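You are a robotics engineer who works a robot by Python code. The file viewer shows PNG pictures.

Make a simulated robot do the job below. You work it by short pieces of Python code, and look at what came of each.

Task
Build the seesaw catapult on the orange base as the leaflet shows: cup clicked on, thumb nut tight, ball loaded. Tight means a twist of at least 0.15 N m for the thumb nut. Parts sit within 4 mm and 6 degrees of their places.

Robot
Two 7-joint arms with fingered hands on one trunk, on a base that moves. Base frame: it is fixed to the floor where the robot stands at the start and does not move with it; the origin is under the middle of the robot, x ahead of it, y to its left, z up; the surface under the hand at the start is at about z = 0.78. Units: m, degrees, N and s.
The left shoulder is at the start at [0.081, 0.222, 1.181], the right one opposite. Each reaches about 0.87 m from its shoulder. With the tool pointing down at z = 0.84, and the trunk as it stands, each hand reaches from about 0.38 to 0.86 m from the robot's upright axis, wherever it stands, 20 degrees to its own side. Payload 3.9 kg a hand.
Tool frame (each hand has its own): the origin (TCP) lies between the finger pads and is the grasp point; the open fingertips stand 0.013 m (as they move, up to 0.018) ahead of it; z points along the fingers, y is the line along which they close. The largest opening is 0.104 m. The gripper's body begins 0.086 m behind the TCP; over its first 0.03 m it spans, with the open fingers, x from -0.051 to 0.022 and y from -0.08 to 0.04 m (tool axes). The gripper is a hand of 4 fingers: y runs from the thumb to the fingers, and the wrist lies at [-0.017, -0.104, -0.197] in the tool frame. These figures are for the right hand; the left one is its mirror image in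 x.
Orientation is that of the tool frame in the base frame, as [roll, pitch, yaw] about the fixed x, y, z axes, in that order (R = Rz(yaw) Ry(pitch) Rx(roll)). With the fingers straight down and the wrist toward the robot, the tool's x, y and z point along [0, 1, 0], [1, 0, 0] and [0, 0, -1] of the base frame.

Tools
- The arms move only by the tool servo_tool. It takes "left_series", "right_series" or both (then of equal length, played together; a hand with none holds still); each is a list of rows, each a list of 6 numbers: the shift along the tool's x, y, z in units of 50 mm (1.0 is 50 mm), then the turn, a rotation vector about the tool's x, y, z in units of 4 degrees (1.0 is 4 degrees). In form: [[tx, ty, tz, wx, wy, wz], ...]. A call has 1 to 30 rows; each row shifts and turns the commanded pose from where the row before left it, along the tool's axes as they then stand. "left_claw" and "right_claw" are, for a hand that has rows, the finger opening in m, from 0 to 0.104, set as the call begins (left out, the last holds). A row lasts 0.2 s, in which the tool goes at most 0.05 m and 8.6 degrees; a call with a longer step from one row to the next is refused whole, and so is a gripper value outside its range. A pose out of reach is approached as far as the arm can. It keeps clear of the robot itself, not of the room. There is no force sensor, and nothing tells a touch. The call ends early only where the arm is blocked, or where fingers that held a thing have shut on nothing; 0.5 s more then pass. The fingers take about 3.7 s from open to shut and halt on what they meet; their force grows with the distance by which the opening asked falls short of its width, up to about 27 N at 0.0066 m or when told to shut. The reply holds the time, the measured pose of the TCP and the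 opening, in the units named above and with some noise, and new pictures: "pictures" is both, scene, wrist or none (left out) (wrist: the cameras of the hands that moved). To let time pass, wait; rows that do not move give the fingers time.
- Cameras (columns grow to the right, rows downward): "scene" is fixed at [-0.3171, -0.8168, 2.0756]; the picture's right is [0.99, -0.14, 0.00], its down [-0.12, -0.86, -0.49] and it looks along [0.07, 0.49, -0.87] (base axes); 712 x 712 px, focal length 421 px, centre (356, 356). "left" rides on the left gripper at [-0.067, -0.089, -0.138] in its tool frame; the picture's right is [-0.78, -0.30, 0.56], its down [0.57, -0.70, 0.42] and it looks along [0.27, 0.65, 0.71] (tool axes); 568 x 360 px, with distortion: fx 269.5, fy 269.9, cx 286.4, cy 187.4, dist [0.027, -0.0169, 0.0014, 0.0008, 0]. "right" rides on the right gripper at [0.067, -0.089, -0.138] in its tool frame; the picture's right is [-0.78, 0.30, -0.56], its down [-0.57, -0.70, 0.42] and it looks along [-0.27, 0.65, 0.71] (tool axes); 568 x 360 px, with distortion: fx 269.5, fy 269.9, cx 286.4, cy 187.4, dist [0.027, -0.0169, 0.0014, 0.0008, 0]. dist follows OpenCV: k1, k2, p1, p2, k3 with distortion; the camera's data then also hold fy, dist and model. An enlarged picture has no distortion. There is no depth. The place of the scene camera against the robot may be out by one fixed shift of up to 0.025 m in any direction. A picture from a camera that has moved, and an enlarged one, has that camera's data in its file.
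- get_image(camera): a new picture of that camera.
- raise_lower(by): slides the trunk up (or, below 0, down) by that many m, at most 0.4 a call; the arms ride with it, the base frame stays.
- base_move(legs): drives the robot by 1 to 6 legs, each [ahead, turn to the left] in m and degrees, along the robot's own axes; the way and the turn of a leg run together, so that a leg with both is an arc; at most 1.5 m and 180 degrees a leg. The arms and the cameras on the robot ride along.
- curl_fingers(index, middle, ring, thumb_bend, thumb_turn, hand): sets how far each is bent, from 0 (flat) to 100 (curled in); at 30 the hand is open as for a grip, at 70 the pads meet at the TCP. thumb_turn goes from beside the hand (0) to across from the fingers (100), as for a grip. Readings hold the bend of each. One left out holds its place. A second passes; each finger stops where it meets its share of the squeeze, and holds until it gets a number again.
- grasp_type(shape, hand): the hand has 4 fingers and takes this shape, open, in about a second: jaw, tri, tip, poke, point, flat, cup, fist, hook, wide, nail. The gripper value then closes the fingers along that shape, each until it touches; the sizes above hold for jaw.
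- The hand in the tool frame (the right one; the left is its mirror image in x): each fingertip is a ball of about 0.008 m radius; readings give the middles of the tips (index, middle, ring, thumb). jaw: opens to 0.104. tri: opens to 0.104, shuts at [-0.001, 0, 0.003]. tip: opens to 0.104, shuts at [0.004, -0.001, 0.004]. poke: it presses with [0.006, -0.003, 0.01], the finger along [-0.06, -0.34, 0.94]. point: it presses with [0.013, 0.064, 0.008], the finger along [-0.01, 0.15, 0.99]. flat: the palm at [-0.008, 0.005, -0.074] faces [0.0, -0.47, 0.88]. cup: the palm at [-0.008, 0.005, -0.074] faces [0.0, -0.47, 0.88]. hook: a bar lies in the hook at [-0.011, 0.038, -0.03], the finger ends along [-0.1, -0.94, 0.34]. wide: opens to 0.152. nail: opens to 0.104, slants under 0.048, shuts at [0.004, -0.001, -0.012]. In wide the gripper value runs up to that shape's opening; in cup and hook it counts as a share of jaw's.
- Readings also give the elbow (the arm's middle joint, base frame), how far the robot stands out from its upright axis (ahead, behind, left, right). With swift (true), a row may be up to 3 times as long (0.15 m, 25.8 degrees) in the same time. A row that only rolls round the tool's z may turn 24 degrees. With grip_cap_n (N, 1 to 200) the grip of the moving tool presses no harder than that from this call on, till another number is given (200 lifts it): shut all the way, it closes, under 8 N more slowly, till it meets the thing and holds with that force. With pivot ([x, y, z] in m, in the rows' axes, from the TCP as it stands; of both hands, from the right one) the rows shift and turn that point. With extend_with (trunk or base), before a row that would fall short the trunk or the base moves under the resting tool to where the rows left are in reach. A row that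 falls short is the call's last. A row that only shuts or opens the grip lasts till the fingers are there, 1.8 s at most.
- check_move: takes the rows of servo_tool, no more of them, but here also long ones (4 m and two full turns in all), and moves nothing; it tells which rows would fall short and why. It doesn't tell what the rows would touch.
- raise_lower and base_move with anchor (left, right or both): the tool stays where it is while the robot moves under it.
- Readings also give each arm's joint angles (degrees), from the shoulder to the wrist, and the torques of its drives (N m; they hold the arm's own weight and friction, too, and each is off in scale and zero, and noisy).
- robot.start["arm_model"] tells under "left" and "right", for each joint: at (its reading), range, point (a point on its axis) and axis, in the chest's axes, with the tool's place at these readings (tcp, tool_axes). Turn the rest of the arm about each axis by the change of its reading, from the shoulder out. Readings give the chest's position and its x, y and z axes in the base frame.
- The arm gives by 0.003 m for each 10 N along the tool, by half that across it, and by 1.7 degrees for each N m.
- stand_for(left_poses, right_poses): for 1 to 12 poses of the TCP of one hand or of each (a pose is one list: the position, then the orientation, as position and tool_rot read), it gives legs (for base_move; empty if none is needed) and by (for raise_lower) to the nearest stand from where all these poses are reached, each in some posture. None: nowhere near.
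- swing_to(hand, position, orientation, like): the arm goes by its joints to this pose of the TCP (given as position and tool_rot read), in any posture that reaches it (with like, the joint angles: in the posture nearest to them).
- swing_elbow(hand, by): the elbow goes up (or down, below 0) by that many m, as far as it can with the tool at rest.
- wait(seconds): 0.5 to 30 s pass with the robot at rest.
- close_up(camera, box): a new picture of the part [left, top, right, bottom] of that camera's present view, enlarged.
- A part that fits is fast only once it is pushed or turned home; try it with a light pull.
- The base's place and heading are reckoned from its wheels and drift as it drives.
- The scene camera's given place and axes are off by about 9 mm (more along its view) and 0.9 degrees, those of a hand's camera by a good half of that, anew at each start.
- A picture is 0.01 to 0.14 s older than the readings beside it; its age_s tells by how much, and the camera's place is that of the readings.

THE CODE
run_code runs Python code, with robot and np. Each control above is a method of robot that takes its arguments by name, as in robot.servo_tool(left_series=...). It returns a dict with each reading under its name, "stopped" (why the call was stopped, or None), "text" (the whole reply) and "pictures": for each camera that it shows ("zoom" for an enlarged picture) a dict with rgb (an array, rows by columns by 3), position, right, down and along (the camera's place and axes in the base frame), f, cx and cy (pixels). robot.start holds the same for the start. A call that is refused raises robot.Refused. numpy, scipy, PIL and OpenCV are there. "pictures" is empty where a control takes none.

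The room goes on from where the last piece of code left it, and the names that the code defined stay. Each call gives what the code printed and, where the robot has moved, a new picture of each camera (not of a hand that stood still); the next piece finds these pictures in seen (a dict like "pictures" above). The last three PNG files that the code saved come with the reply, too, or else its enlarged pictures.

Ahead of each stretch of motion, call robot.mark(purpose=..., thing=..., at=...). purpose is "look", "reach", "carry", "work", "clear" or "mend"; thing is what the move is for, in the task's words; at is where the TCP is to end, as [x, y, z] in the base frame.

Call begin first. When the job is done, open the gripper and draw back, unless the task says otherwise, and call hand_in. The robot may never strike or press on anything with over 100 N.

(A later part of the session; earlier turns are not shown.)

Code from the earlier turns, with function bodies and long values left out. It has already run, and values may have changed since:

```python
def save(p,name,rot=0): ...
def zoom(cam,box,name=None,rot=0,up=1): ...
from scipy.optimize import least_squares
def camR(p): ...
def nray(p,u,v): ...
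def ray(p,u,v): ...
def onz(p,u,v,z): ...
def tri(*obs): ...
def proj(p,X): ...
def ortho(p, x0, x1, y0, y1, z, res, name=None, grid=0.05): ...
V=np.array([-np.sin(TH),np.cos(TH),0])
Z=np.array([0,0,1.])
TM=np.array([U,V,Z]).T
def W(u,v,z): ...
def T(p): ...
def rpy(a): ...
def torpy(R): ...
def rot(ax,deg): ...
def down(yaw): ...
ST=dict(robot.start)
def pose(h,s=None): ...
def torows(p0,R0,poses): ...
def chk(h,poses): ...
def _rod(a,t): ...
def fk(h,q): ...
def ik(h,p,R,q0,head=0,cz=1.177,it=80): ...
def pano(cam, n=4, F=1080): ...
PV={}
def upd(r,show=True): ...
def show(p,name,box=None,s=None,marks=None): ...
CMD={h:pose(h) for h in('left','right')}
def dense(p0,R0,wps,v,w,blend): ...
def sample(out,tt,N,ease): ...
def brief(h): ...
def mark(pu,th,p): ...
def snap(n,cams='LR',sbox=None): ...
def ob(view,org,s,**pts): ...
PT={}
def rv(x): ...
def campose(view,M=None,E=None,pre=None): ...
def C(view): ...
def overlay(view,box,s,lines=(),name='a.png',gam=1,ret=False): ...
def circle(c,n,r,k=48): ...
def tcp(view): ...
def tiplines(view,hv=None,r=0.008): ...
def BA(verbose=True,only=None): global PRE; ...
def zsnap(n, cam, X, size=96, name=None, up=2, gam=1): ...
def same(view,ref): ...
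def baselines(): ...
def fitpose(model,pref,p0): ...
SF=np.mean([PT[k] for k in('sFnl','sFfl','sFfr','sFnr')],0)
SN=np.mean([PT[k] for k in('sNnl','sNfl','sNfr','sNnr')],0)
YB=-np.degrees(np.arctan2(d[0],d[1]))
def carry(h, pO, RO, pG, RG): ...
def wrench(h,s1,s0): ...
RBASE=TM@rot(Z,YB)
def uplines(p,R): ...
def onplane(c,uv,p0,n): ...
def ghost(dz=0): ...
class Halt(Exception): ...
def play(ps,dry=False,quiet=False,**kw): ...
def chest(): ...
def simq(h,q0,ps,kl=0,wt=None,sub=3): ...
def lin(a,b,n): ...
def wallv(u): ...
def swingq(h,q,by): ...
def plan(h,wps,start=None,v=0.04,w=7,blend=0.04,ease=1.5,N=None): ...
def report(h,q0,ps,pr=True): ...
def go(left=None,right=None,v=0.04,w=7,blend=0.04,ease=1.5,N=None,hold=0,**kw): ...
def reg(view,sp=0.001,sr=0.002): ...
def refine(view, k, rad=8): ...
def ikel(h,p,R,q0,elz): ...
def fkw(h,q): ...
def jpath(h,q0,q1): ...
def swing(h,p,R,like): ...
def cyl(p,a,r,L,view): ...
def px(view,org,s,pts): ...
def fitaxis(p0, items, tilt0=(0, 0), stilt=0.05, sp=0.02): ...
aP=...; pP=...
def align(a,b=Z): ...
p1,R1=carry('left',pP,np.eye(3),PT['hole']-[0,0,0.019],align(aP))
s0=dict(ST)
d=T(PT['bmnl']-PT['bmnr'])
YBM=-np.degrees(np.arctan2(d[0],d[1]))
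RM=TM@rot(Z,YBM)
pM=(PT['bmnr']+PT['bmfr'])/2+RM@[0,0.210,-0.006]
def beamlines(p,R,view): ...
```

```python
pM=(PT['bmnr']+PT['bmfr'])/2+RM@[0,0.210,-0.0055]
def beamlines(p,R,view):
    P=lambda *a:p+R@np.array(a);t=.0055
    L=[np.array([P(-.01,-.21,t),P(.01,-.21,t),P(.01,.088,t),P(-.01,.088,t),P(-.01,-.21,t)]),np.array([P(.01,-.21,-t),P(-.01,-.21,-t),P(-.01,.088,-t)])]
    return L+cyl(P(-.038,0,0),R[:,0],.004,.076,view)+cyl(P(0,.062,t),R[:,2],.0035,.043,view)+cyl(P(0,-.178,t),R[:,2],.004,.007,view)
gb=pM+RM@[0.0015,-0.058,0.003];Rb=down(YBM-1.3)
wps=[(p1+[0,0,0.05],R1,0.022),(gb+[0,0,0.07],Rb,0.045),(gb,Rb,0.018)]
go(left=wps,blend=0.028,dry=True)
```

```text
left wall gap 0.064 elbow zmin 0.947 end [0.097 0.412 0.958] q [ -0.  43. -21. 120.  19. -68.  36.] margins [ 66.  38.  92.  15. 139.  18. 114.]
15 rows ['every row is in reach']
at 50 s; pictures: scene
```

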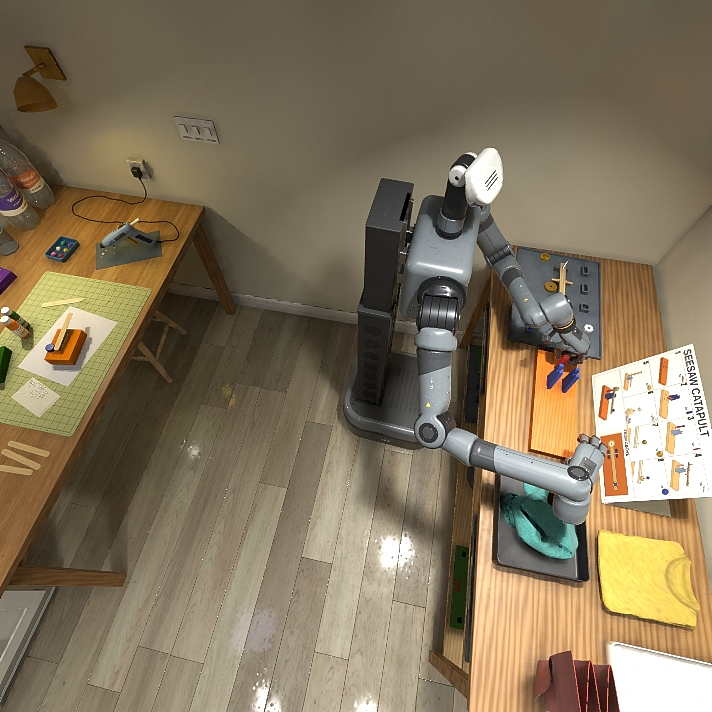

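```python
def ikv(h,p,R,q0,elv):
    # posture for the pose with the elbow at this distance to the left
    q=simq(h,q0,lin(fkw(h,q0),(p,R),20))[-1][0];cp,cR=chest()
    for k in range(80):
        e=T(cp+cR@fk(h,q)[2][3])
        if e[1]<=elv: break
        q=swingq(h,q,-0.003)
    return q
mark('reach','beam',gb)
go(left=[(p1+[0,0,0.035],R1,0.02),(p1+W(0,0.02,0.065),R1,0.03)],blend=0.015,left_claw=0.038)
q1=ikv('left',gb+[0,0,0.065],Rb,ST['left_joint angles'],0.365);print(q1);jpath('left',ST['left_joint angles'],q1)
swing('left',gb+[0,0,0.065],Rb,q1)
snap('18','L')
go(left=[(gb,Rb)],v=0.02)
snap('19','L')
overlay('L19',[800,300,2276,1440],0.9,beamlines(pM,RM,'L19')+tiplines('L19'),'a.png',0.8)
```

```text
["left joints allow a turn about the tool's z of: [240.0, -30.0]"]
left t 51.5 T [ 0.5064 -0.0464  0.9444] meas-cmd mm [-0.2 -0.2  0.1] deg [0.08 0.07 0.11] open 0.0353 q [36.0, 15.8, -49.8, 116.6, 8.3, -99.6, 55.3] elbow [0.27  0.259 0.962] cz 1.177
   tips [[-0.0083, 0.0272, 0.0046], [0.0106, 0.0269, 0.0037], [0.0304, -0.0063, -0.0539], [0.0011, -0.0279, 0.0029]] tq [11.94, -1.73, 6.0, 5.76, -1.07, 0.34, 0.1]
[  2.1309  30.1794 -10.2974 125.4967  18.4685 -83.5333  23.7637]
  tcp [ 0.506 -0.047  0.944] z [ 0.03 -0.01 -1.  ] elbow [0.268 0.257 0.96 ]
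  tcp [ 0.52  -0.005  0.932] z [-0.01 -0.04 -1.  ] elbow [0.246 0.277 0.947]
  tcp [0.53  0.042 0.918] z [-0.03 -0.06 -1.  ] elbow [0.222 0.295 0.937]
  tcp [0.536 0.093 0.905] z [-0.03 -0.07 -1.  ] elbow [0.196 0.313 0.929]
  tcp [0.536 0.147 0.893] z [-0.03 -0.06 -1.  ] elbow [0.169 0.331 0.925]
  tcp [0.531 0.203 0.884] z [-0.02 -0.04 -1.  ] elbow [0.14  0.347 0.924]
  tcp [0.52  0.26  0.878] z [-0. -0. -1.] elbow [0.111 0.362 0.926]
left t 53.2 T [0.5215 0.261  0.8773] meas-cmd mm [ 0.9  0.6 -0.7] deg [-0.1   0.1  -0.33] open 0.0353 q [2.2, 30.0, -10.1, 125.5, 18.7, -83.7, 23.3] elbow [0.114 0.362 0.928] cz 1.1764
   tips [[-0.0083, 0.0272, 0.0046], [0.0106, 0.0269, 0.0037], [0.0304, -0.0063, -0.0539], [0.0011, -0.0279, 0.0029]] tq [8.2, 4.66, 5.08, 7.62, -1.04, 0.61, 0.14]
["left joints allow a turn about the tool's z of: [220.0, -100.0]"]
left t 54.5 T [0.5211 0.2605 0.8128] meas-cmd mm [ 0.6  0.1 -0.2] deg [ 0.01  0.2  -0.23] open 0.0353 q [-2.1, 28.3, -13.6, 119.0, 14.4, -73.4, 22.6] elbow [0.088 0.355 0.915] cz 1.1764
   tips [[-0.0083, 0.0272, 0.0046], [0.0106, 0.0269, 0.0037], [0.0304, -0.0063, -0.0539], [0.0011, -0.0279, 0.0029]] tq [6.9, 3.81, 5.18, 8.53, -1.03, 0.8, 0.12]
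at 55 s; pictures: scene, left, L.png, a.png
```

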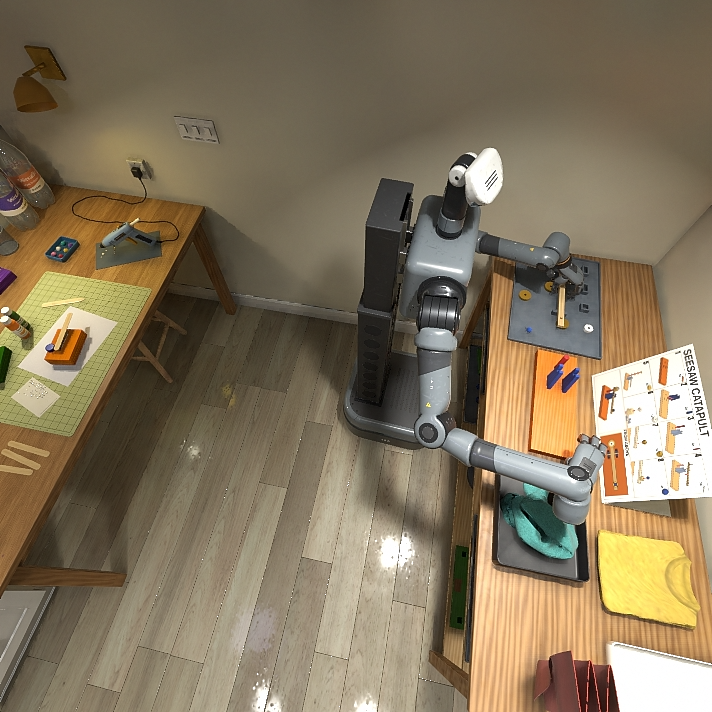

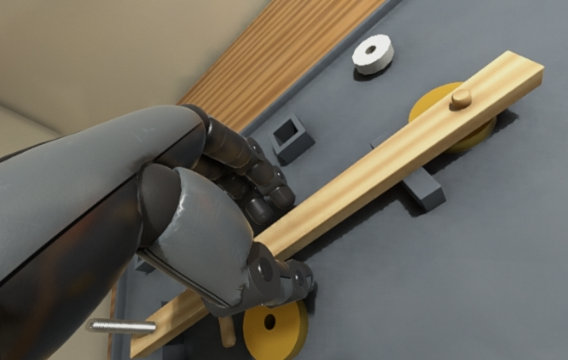

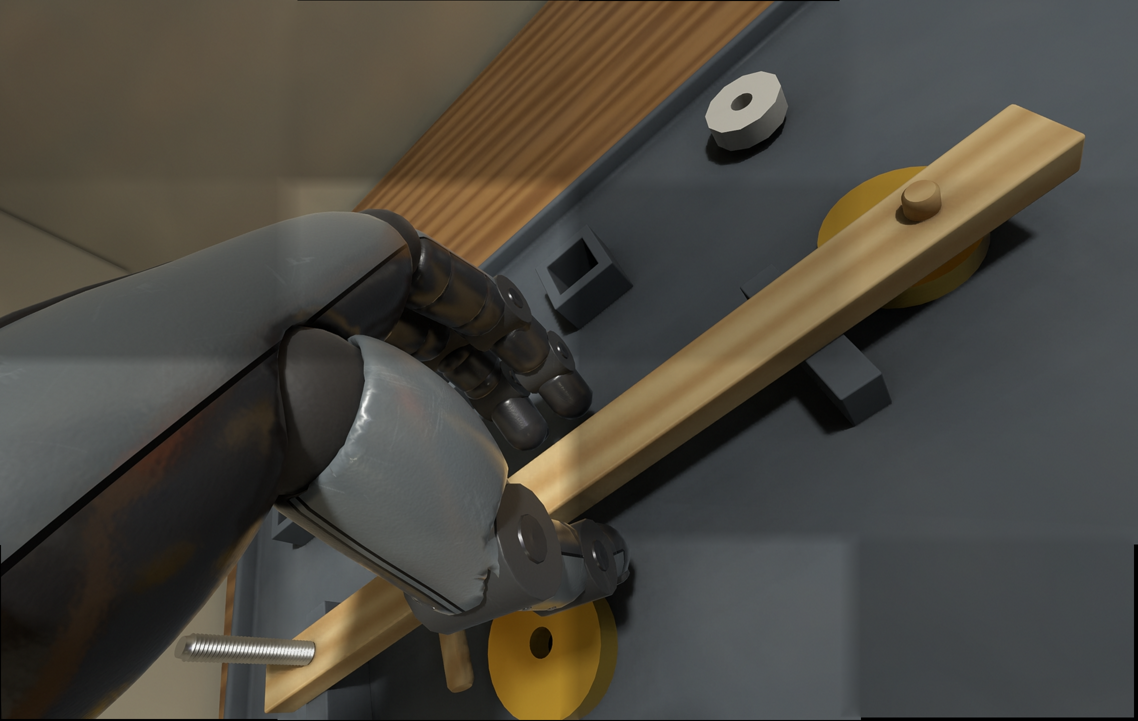

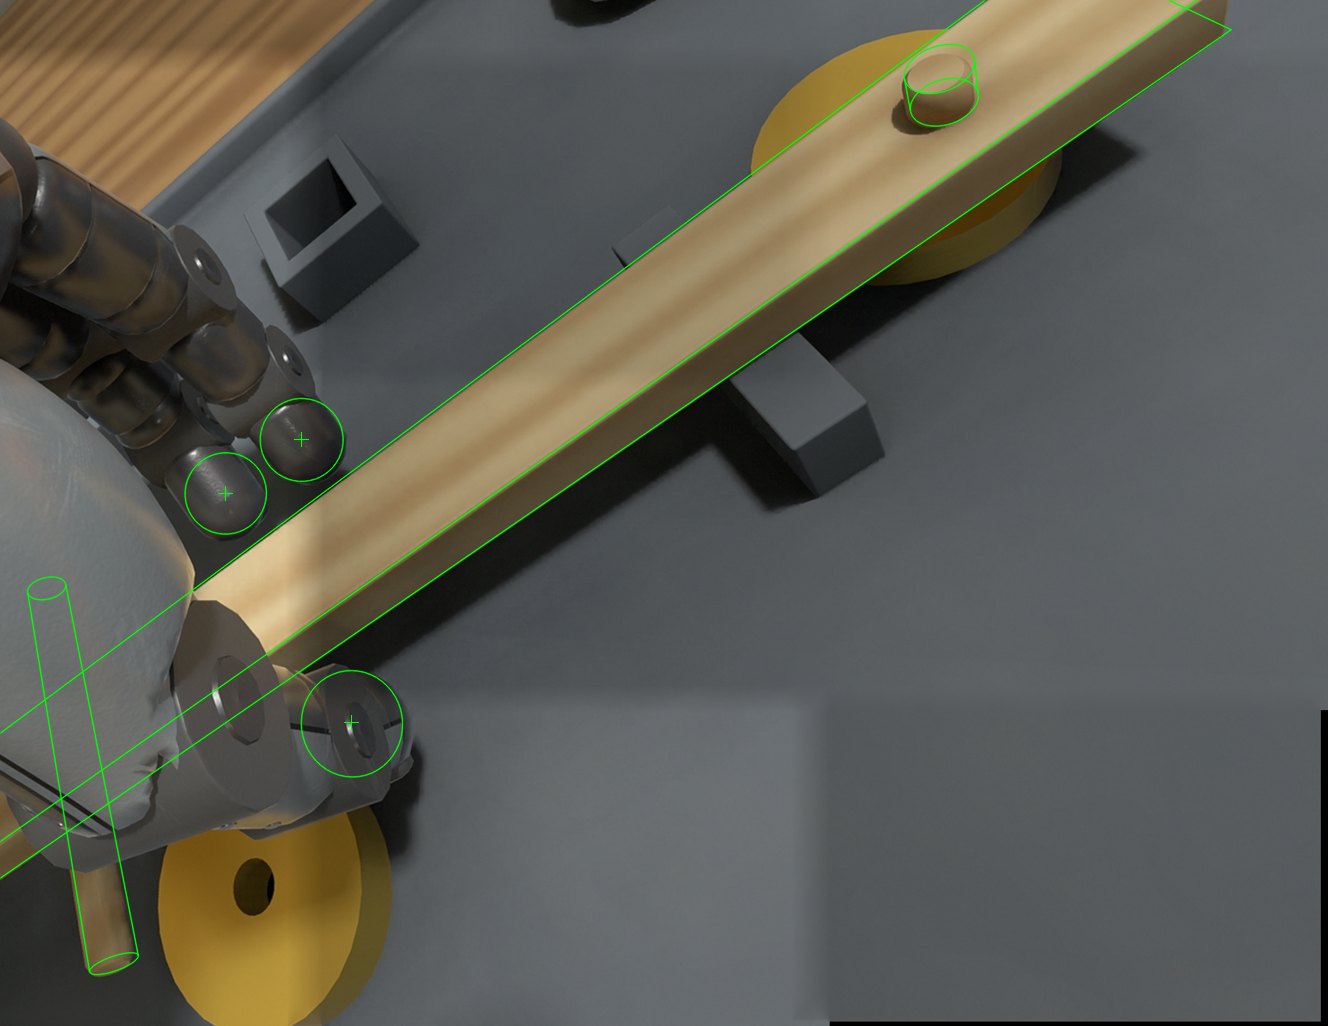

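```python
AX=(SF+SN)/2+[0,0.0,0.0837];AX=AX+W(0.0001,0.0002,0);print(T(AX))
def B(x,y,z): return AX+RBASE@np.array([x,y,z])
def rpinch(a):
    a=np.radians(a);z=np.array([0,np.cos(a),-np.sin(a)]);y=np.array([1.,0,0]);return RBASE@np.array([np.cross(y,z),y,z]).T
def chk2(l,r):
    t=robot.check_move(left_series=torows(*CMD['left'],l),right_series=torows(*CMD['right'],r))['text'];return [x for x in t.split('\n') if 'fingertips' not in x]
for a in(30,15):
    RR=rpinch(a);pr=B(0,-0.202,0)-RR@[0.003,0,0.003]
    report('right',ST['right_joint angles'],plan('right',[(pr,RR)]))
    L0_=[(gb+[0,0,0.12],Rb),(B(0,-0.058,0.04),Rb),(B(0,-0.058,0.003),Rb)]
    print(a,'beam',chk2(L0_,[(pr,RR)]*3))
    for yaw in(-15,-40,-60):
        print(a,yaw,chk2(L0_[:2]+[(B(0,-0.178,0.07),down(yaw)),(B(0,-0.178,0.04),down(yaw)),(B(0,-0.178,0.018),down(yaw))],[(pr,RR)]*5))
```

```text
[ 0.508  -0.1266  0.8937]
right wall gap 0.923 elbow zmin 0.983 end [ 0.051 -0.441  0.984] q [-10.  47.  14. 104. 104. -59.  10.] margins [ 56.  70. 127.  40.  54.  29. 108.]
30 beam ['every row is in reach']
30 -15 ['every row is in reach']
30 -40 ['every row is in reach']
30 -60 ['every row is in reach']
right wall gap 0.909 elbow zmin 0.969 end [ 0.061 -0.427  0.969] q [ -8.  43.  15.  95. 117. -63.   4.] margins [ 58.  66. 128.  49.  47.  28. 108.]
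15 beam ['every row is in reach']
15 -15 ['every row is in reach']
15 -40 ['every row is in reach']
15 -60 ['every row is in reach']
at 55 s; pictures: scene
```

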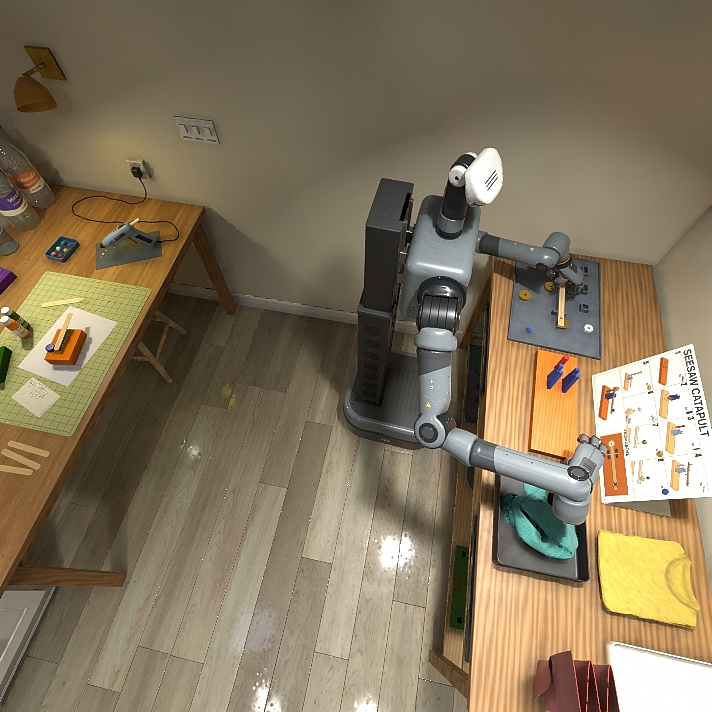

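```python
go(left=[CMD['left']],N=1,left_claw=0.0,grip_cap_n=20)
if not 0.011<ST['left_opening']<0.022: raise Halt('grip?')
RR=rpinch(22);pr=B(0,-0.202,0)-RR@[0.003,0,0.003]
tgt=B(0.0015,-0.058,0.003+0.027);Rt=down(YB-1.3)
mark('carry','beam',tgt)
upd(robot.grasp_type(shape='tip',hand='right'),False)
go(left=[(gb+[0,0,0.03],Rb,0.015),(gb+W(-0.003,-0.08,0.135),Rb,0.035),(B(0.0015,-0.058,0.056),Rt,0.04),(tgt,Rt,0.015)],right=[(pr-0.035*RBASE[:,1]+[0,0,0.004],RR)],blend=0.04,right_claw=0.04)
snap('20','LR')
zsnap('S20','scene',AX+[0,0,0.0]-0.05*V,118,'S.png',1.5)
```

```text
["left joints allow a turn about the tool's z of: [220.0, -100.0]"]
left t 56.2 T [0.5218 0.26   0.8132] meas-cmd mm [ 1.2 -0.4  0.2] deg [ 0.01  0.2  -0.23] open 0.0117 q [-2.1, 28.3, -13.5, 119.1, 14.4, -73.4, 22.7] elbow [0.088 0.355 0.915] cz 1.1764
   tips [[-0.0075, 0.0141, 0.0038], [0.01, 0.0141, 0.0031], [0.0302, -0.0064, -0.0588], [0.0002, -0.0174, 0.0026]] tq [7.51, 3.41, 5.09, 7.95, -0.9, 0.65, 0.04]
["left joints allow a turn about the tool's z of: [150.0, -60.0]", "right joints allow a turn about the tool's z of: [150.0, -70.0]"]
left t 61.2 T [ 0.5078 -0.1848  0.9229] meas-cmd mm [-0.7 -0.2 -0.8] deg [ 0.    0.   -0.02] open 0.0118 q [66.4, 8.0, -71.6, 93.0, 27.9, -94.6, 88.4] elbow [0.347 0.178 1.072] cz 1.1769
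   tips [[-0.0081, 0.0145, 0.0034], [0.01, 0.0141, 0.0031], [0.03, -0.0038, -0.0643], [-0.0007, -0.0169, 0.0035]] tq [13.58, -0.54, 9.49, 4.3, -1.52, -0.03, 0.09]
right t 61.2 T [ 0.5038 -0.3677  0.8949] meas-cmd mm [-0.1 -0.2 -1.2] deg [ 0.4   0.18 -0.05] open 0.0397 q [-7.0, 46.2, 17.2, 93.3, 113.5, -66.0, 4.2] elbow [ 0.066 -0.439  0.981] cz 1.1769
   tips [[0.0091, 0.0267, 0.0047], [-0.0112, -0.003, -0.046], [-0.0295, -0.0066, -0.0538], [0.0006, -0.0286, 0.0028]] tq [7.25, 12.63, 5.49, 5.27, 0.61, 0.23, 0.0]
at 61 s; pictures: scene, right, left, L.png, R.png, S.png
```

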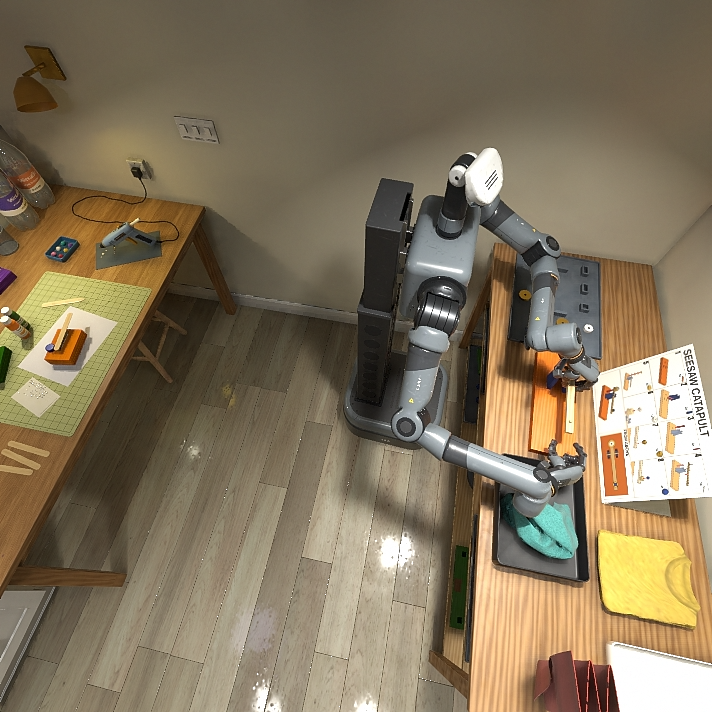

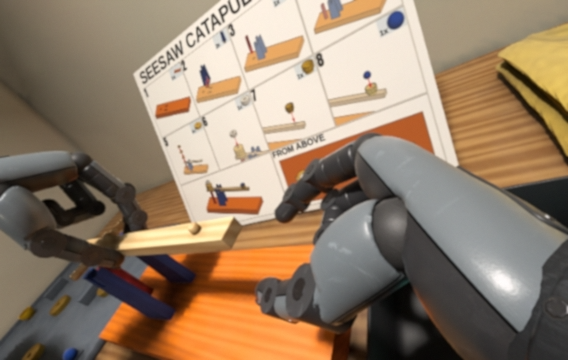

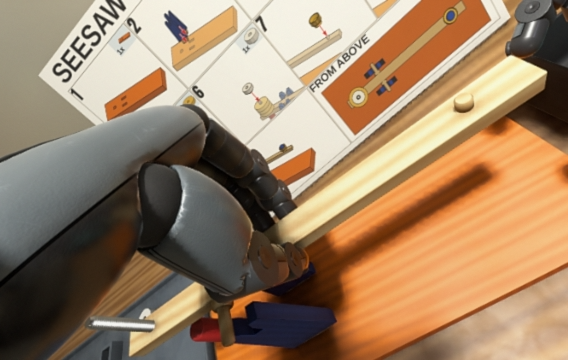

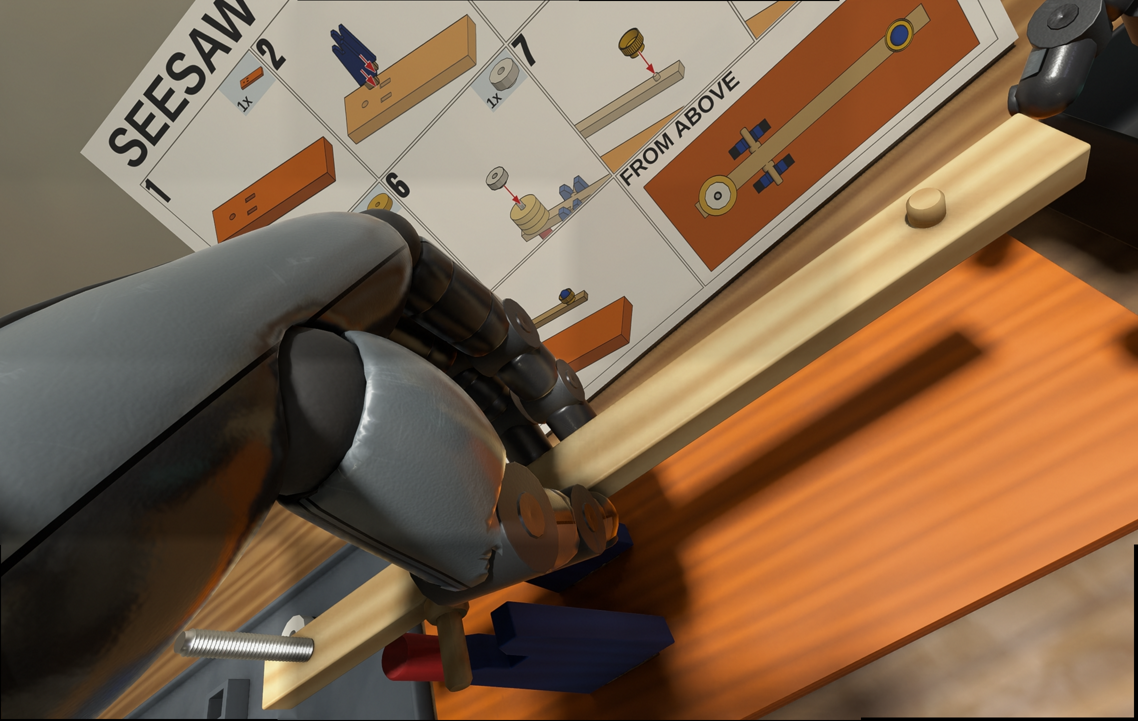

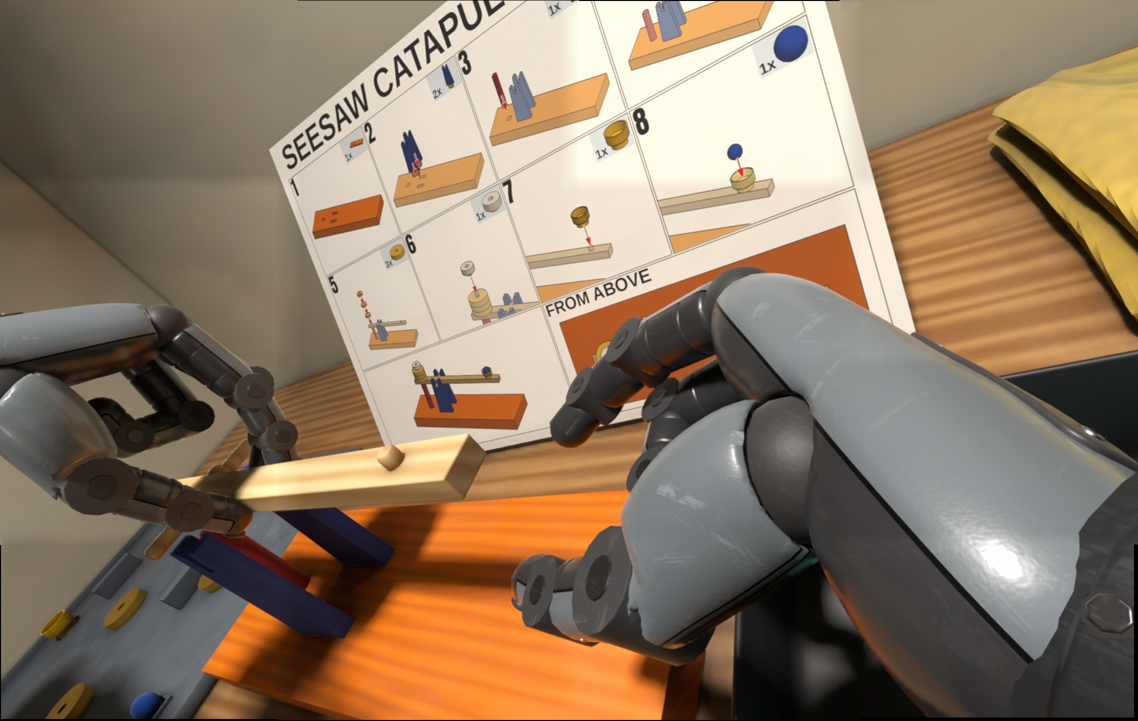

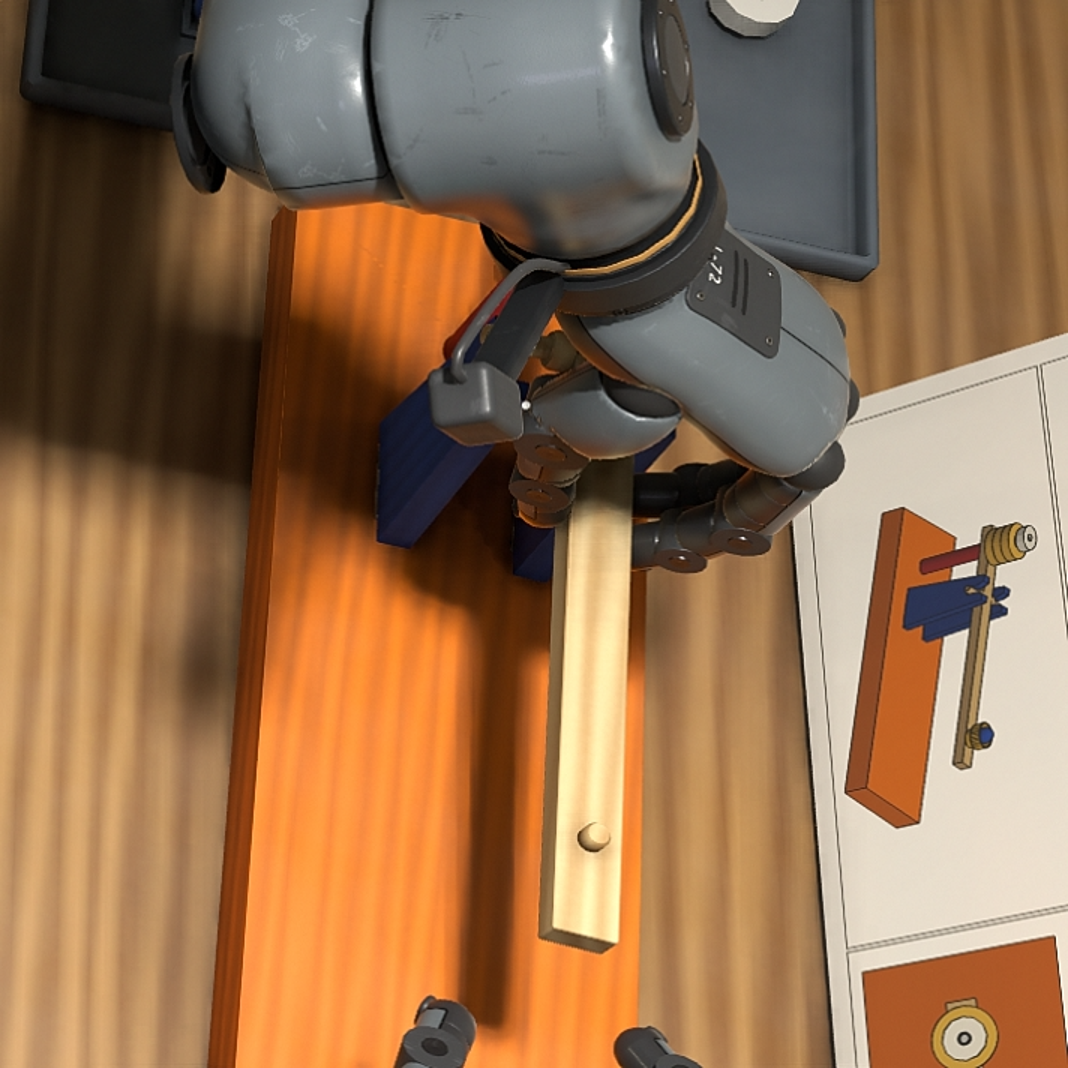

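```python
overlay('L20',[320,1100,1400,1440],1.3,[],'a.png',0.6)
overlay('R20',[260,820,1000,1400],1.9,[],'b.png',0.6)
overlay('L20',[1360,180,2276,620],1.5,[],'c.png',0.9)
```

```text
at 61 s; pictures: a.png, b.png, c.png
```

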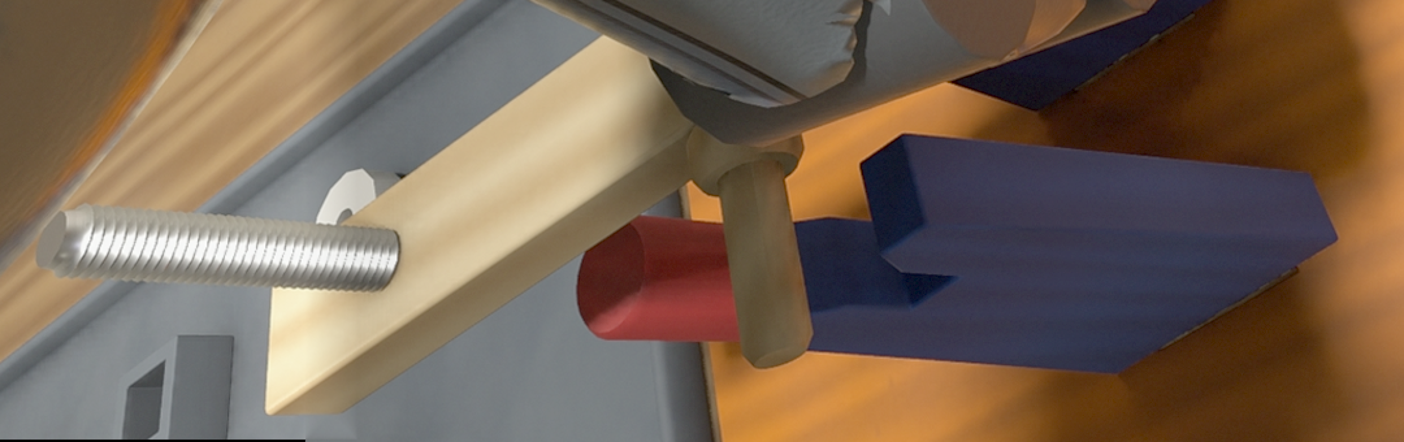

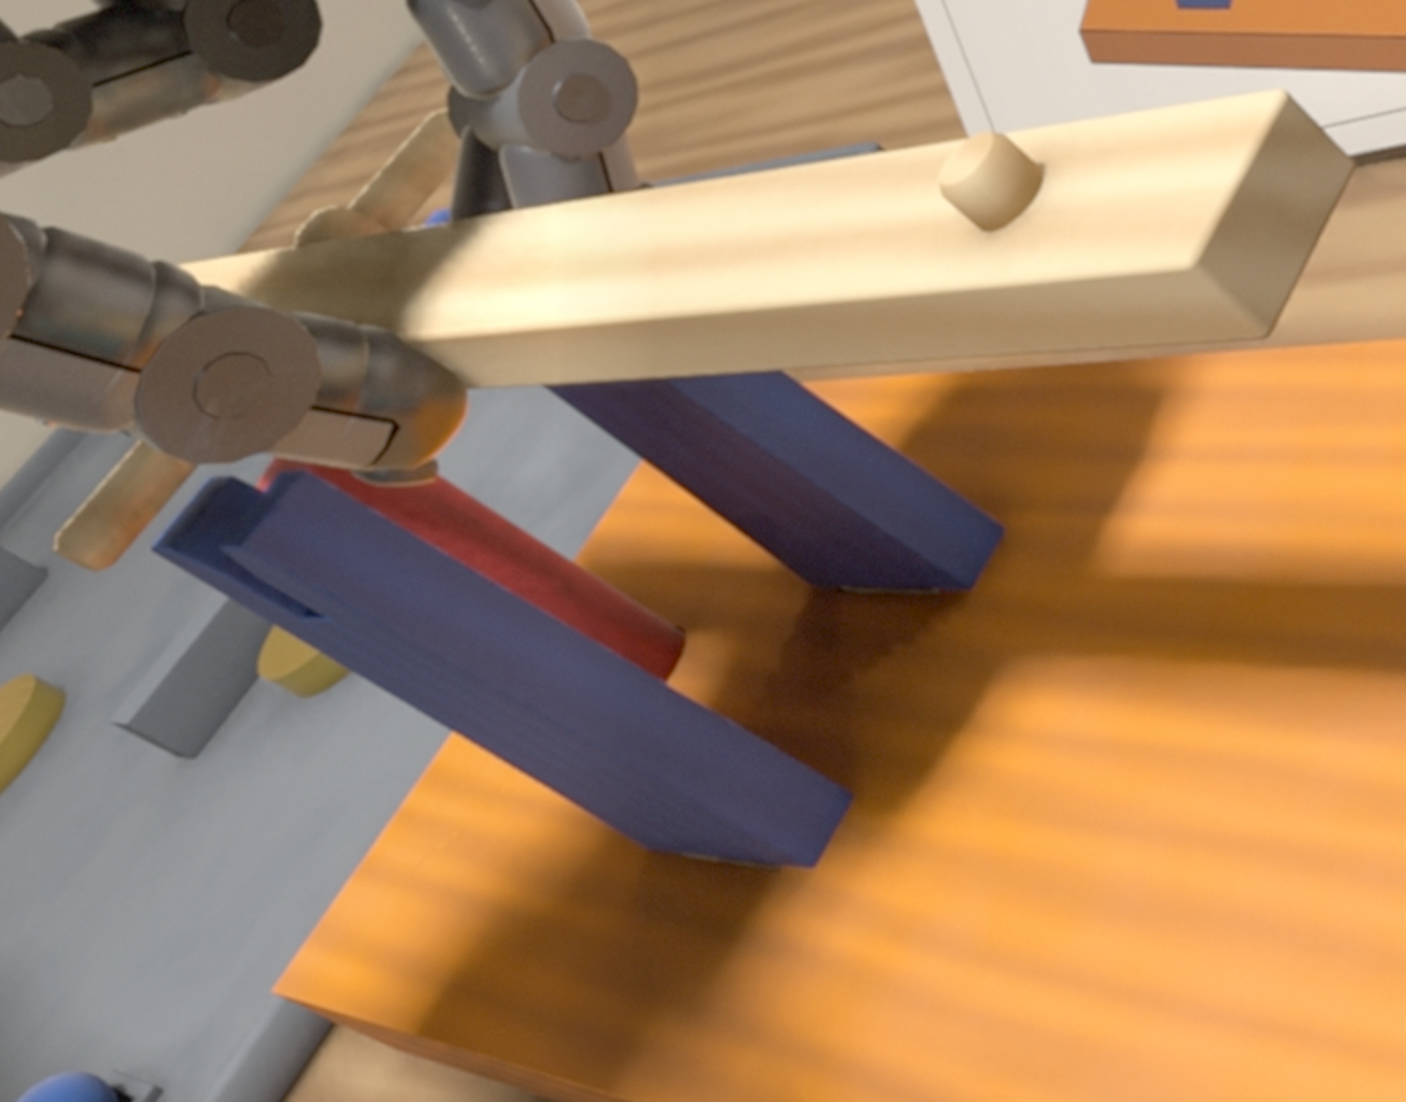

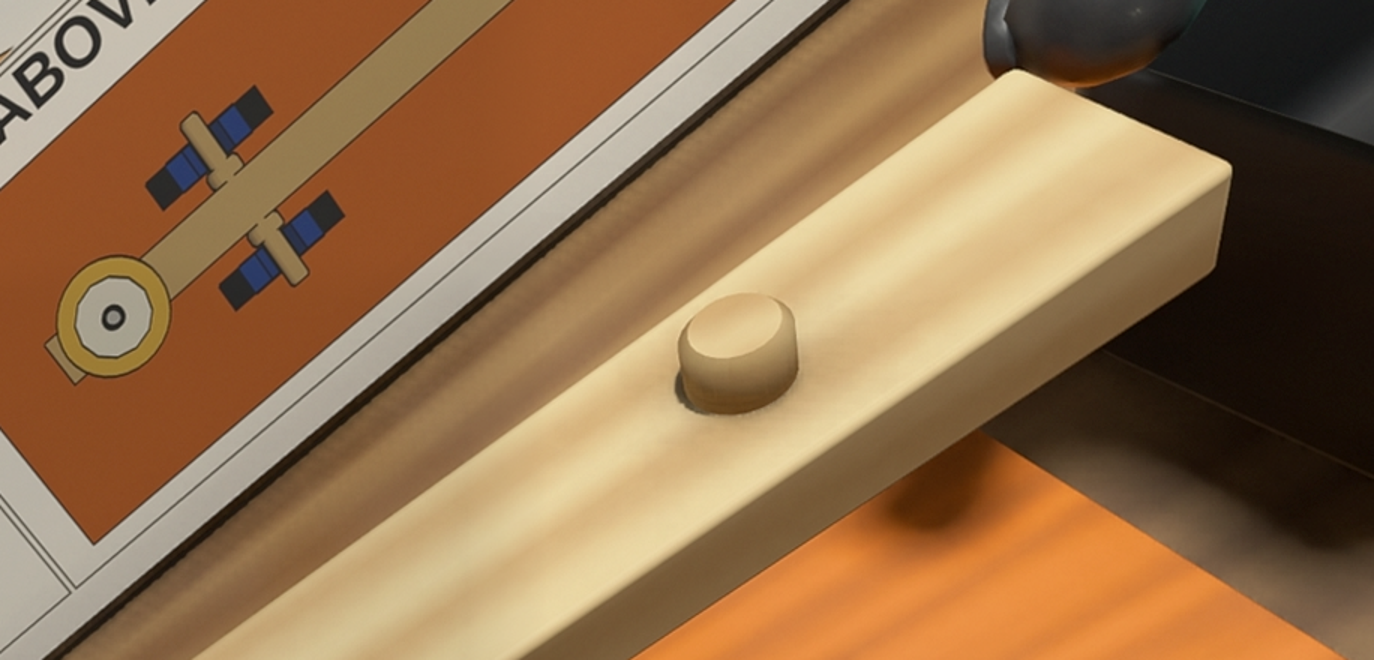

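```python
ob('L20',(320,1100),1.3,Nfrt=(902,133),Nnrt=(924,225),Nnls=(1118,374),Nnnl=(912,305),Fnls=(1038,111),Nnrs=(1338,238),Nfrs=(1309,173),Mstud=(51,238),Mnl=(265,415),Maxn=(779,357))
ob('L20',(1360,180),1.5,fan=(113.5,317),faBL=(94,545),Mfr=(1014,67),Mnr=(1233,166),Mpeg=(735.5,325.5),Mnrb=(1216,267))
ob('R20',(260,820),1.9,bnl=(271,991),Nnlt=(151,548),Nnls=(650,850),Nnrs=(814,868),Nfrs=(854,796),Fnls=(812,586),Fnrs=(972,591),Ffrs=(1005,529),Mfr=(1284,88),Mnr=(1196,267),Mnrb=(1269,337),Mfrb=(1356,164))
ob('S20',(0,0),1.5,Mnr=(553,928),Mfr=(619.5,942),Nnrs=(376,542),Nfrs=(410,549),Fnrs=(512,575))
ob('R16',(140,0),3.5,Nnrs=(112,1183),Nfrs=(214,1224))
ob('R20',(0,0),0.5,w1=(122.5,607))
BA('Mnr Mfr Mnrb Nnnl Nnnr hole'.split(),['L20','R20','S20'])
BM=dict(nr=(-.01,-.2103,.0055),fr=(.01,-.2103,.0055),nl=(-.01,.088,.0055),fl=(.01,.088,.0055),nrb=(-.01,-.2103,-.0055),frb=(.01,-.2103,-.0055),stud=(0,.062,.0482),peg=(0,-.178,.0117),axn=(-.038,0,0))
pH,RH=fitpose(BM,'M',AX+[0,0,0.027]);print(T(AX))
overlay('L20',[320,1100,1400,1440],1.3,beamlines(pH,RH,'L20'),'a.png',0.6)
overlay('R20',[260,820,1000,1200],1.9,beamlines(pH,RH,'R20'),'b.png',0.6)
```

```text
cost 169.52593094285166 dof 391 pre [-0.0003 -0.0009 -0.0013]
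left [ 1.2  3.8  5.3 -9.5  0.2  5.1  0.4] +- [0.4 0.4 0.6 1.1 1.1 0.9 1.5]
right [ 1.3 -6.6 -5.1 -0.2  1.  -1.7  0.4] +- [0.4 0.3 0.6 0.8 1.  0.9 1.1]
scene [-4.6 -7.6 22.1 -7.5  4.4  6.8  0.3] +- [1.7 1.4 2.3 0.9 1.2 0.9 1.7]
L20 rms 0.55 [] [-0.3  0.2 -0.7  0.3 -1.5  1.8]
R20 rms 0.72 [('w1', array([-2.3, -1.2]))] [-1.1  0.1  0.1  0.5 -0.8  1.9]
S20 rms 0.41 [] 
Mnr [ 0.4944 -0.3363  0.9236] [0.4 0.3 0.4]
Mfr [ 0.5136 -0.3364  0.9242] [0.4 0.3 0.4]
Mnrb [ 0.4942 -0.336   0.9129] [0.4 0.3 0.4]
Nnnl [ 0.4787 -0.1214  0.889 ] [0.4 0.4 0.5]
Nnnr [ 0.4782 -0.131   0.89  ] [0.4 0.4 0.6]
hole [ 0.5091 -0.0648  0.81  ] [0.4 0.4 0.4]
M T [ 0.5087 -0.1261  0.9207] rot deg [ 0.61 -0.28 -1.26] rms 2.14
[ 0.508  -0.1266  0.8937]
at 61 s; pictures: a.png, b.png
```

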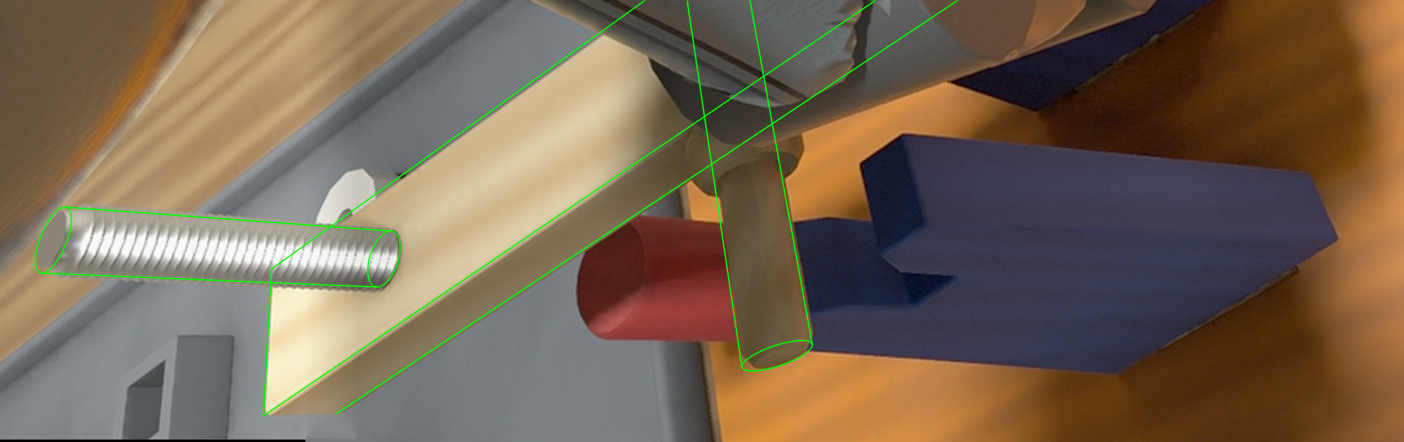

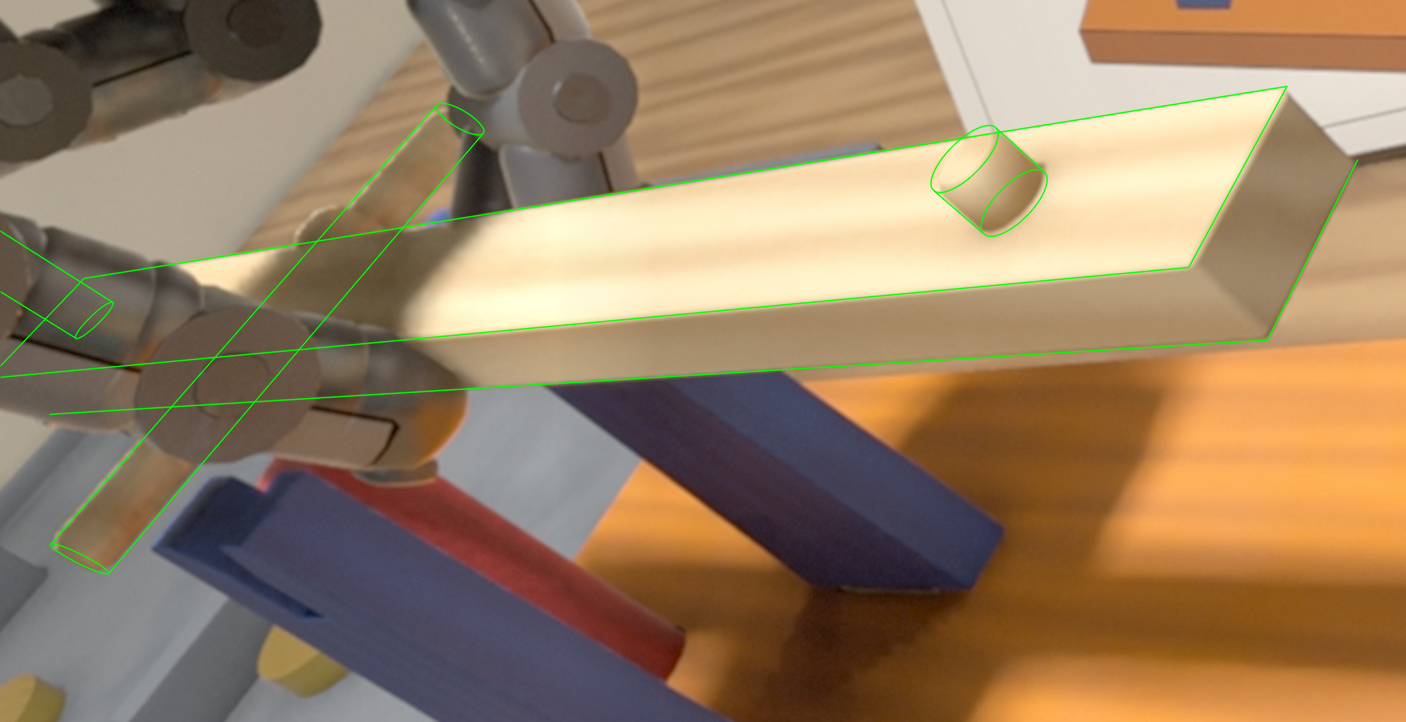

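```python
SF=np.mean([PT[k] for k in('sFnl','sFfl','sFfr','sFnr')],0);SN=np.mean([PT[k] for k in('sNnl','sNfl','sNfr','sNnr')],0)
AX=(SF+SN)/2+[0,0,0.0837];print(T(AX))
p1,R1=carry('left',pH,RH,AX,RBASE)
s0=dict(ST)
mark('carry','beam',p1)
go(left=[(p1+[0,0,0.021],R1,0.004),(p1-[0,0,0.0005],R1,0.005)],blend=0.002)
print(wrench('left',ST,s0))
snap('21','LR');same('R21','R20')
overlay('L21',[320,1100,1400,1440],1.3,beamlines(AX,RBASE,'L21'),'a.png',0.6)
overlay('R21',[260,820,1100,1400],1.6,beamlines(AX,RBASE,'R21'),'b.png',0.6)
```

```text
[ 0.5082 -0.1268  0.8937]
["left joints allow a turn about the tool's z of: [150.0, -60.0]"]
left t 63.1 T [ 0.5085 -0.1849  0.8971] meas-cmd mm [0.2 0.4 0.2] deg [ 0.02  0.14 -0.2 ] open 0.0118 q [64.3, 7.7, -73.5, 91.5, 26.1, -91.7, 89.2] elbow [0.345 0.181 1.059] cz 1.1768
   tips [[-0.0081, 0.0145, 0.0034], [0.01, 0.0141, 0.0031], [0.03, -0.0038, -0.0643], [-0.0007, -0.0169, 0.0035]] tq [13.19, -1.46, 9.56, 3.95, -1.52, 0.18, 0.22]
(array([ 0.9, -1.4, -1. ]), array([-0.39, -0.92,  0.07, -0.35,  0.  ,  0.21,  0.13]))
at 63 s; pictures: scene, left, R.png, a.png, b.png
```

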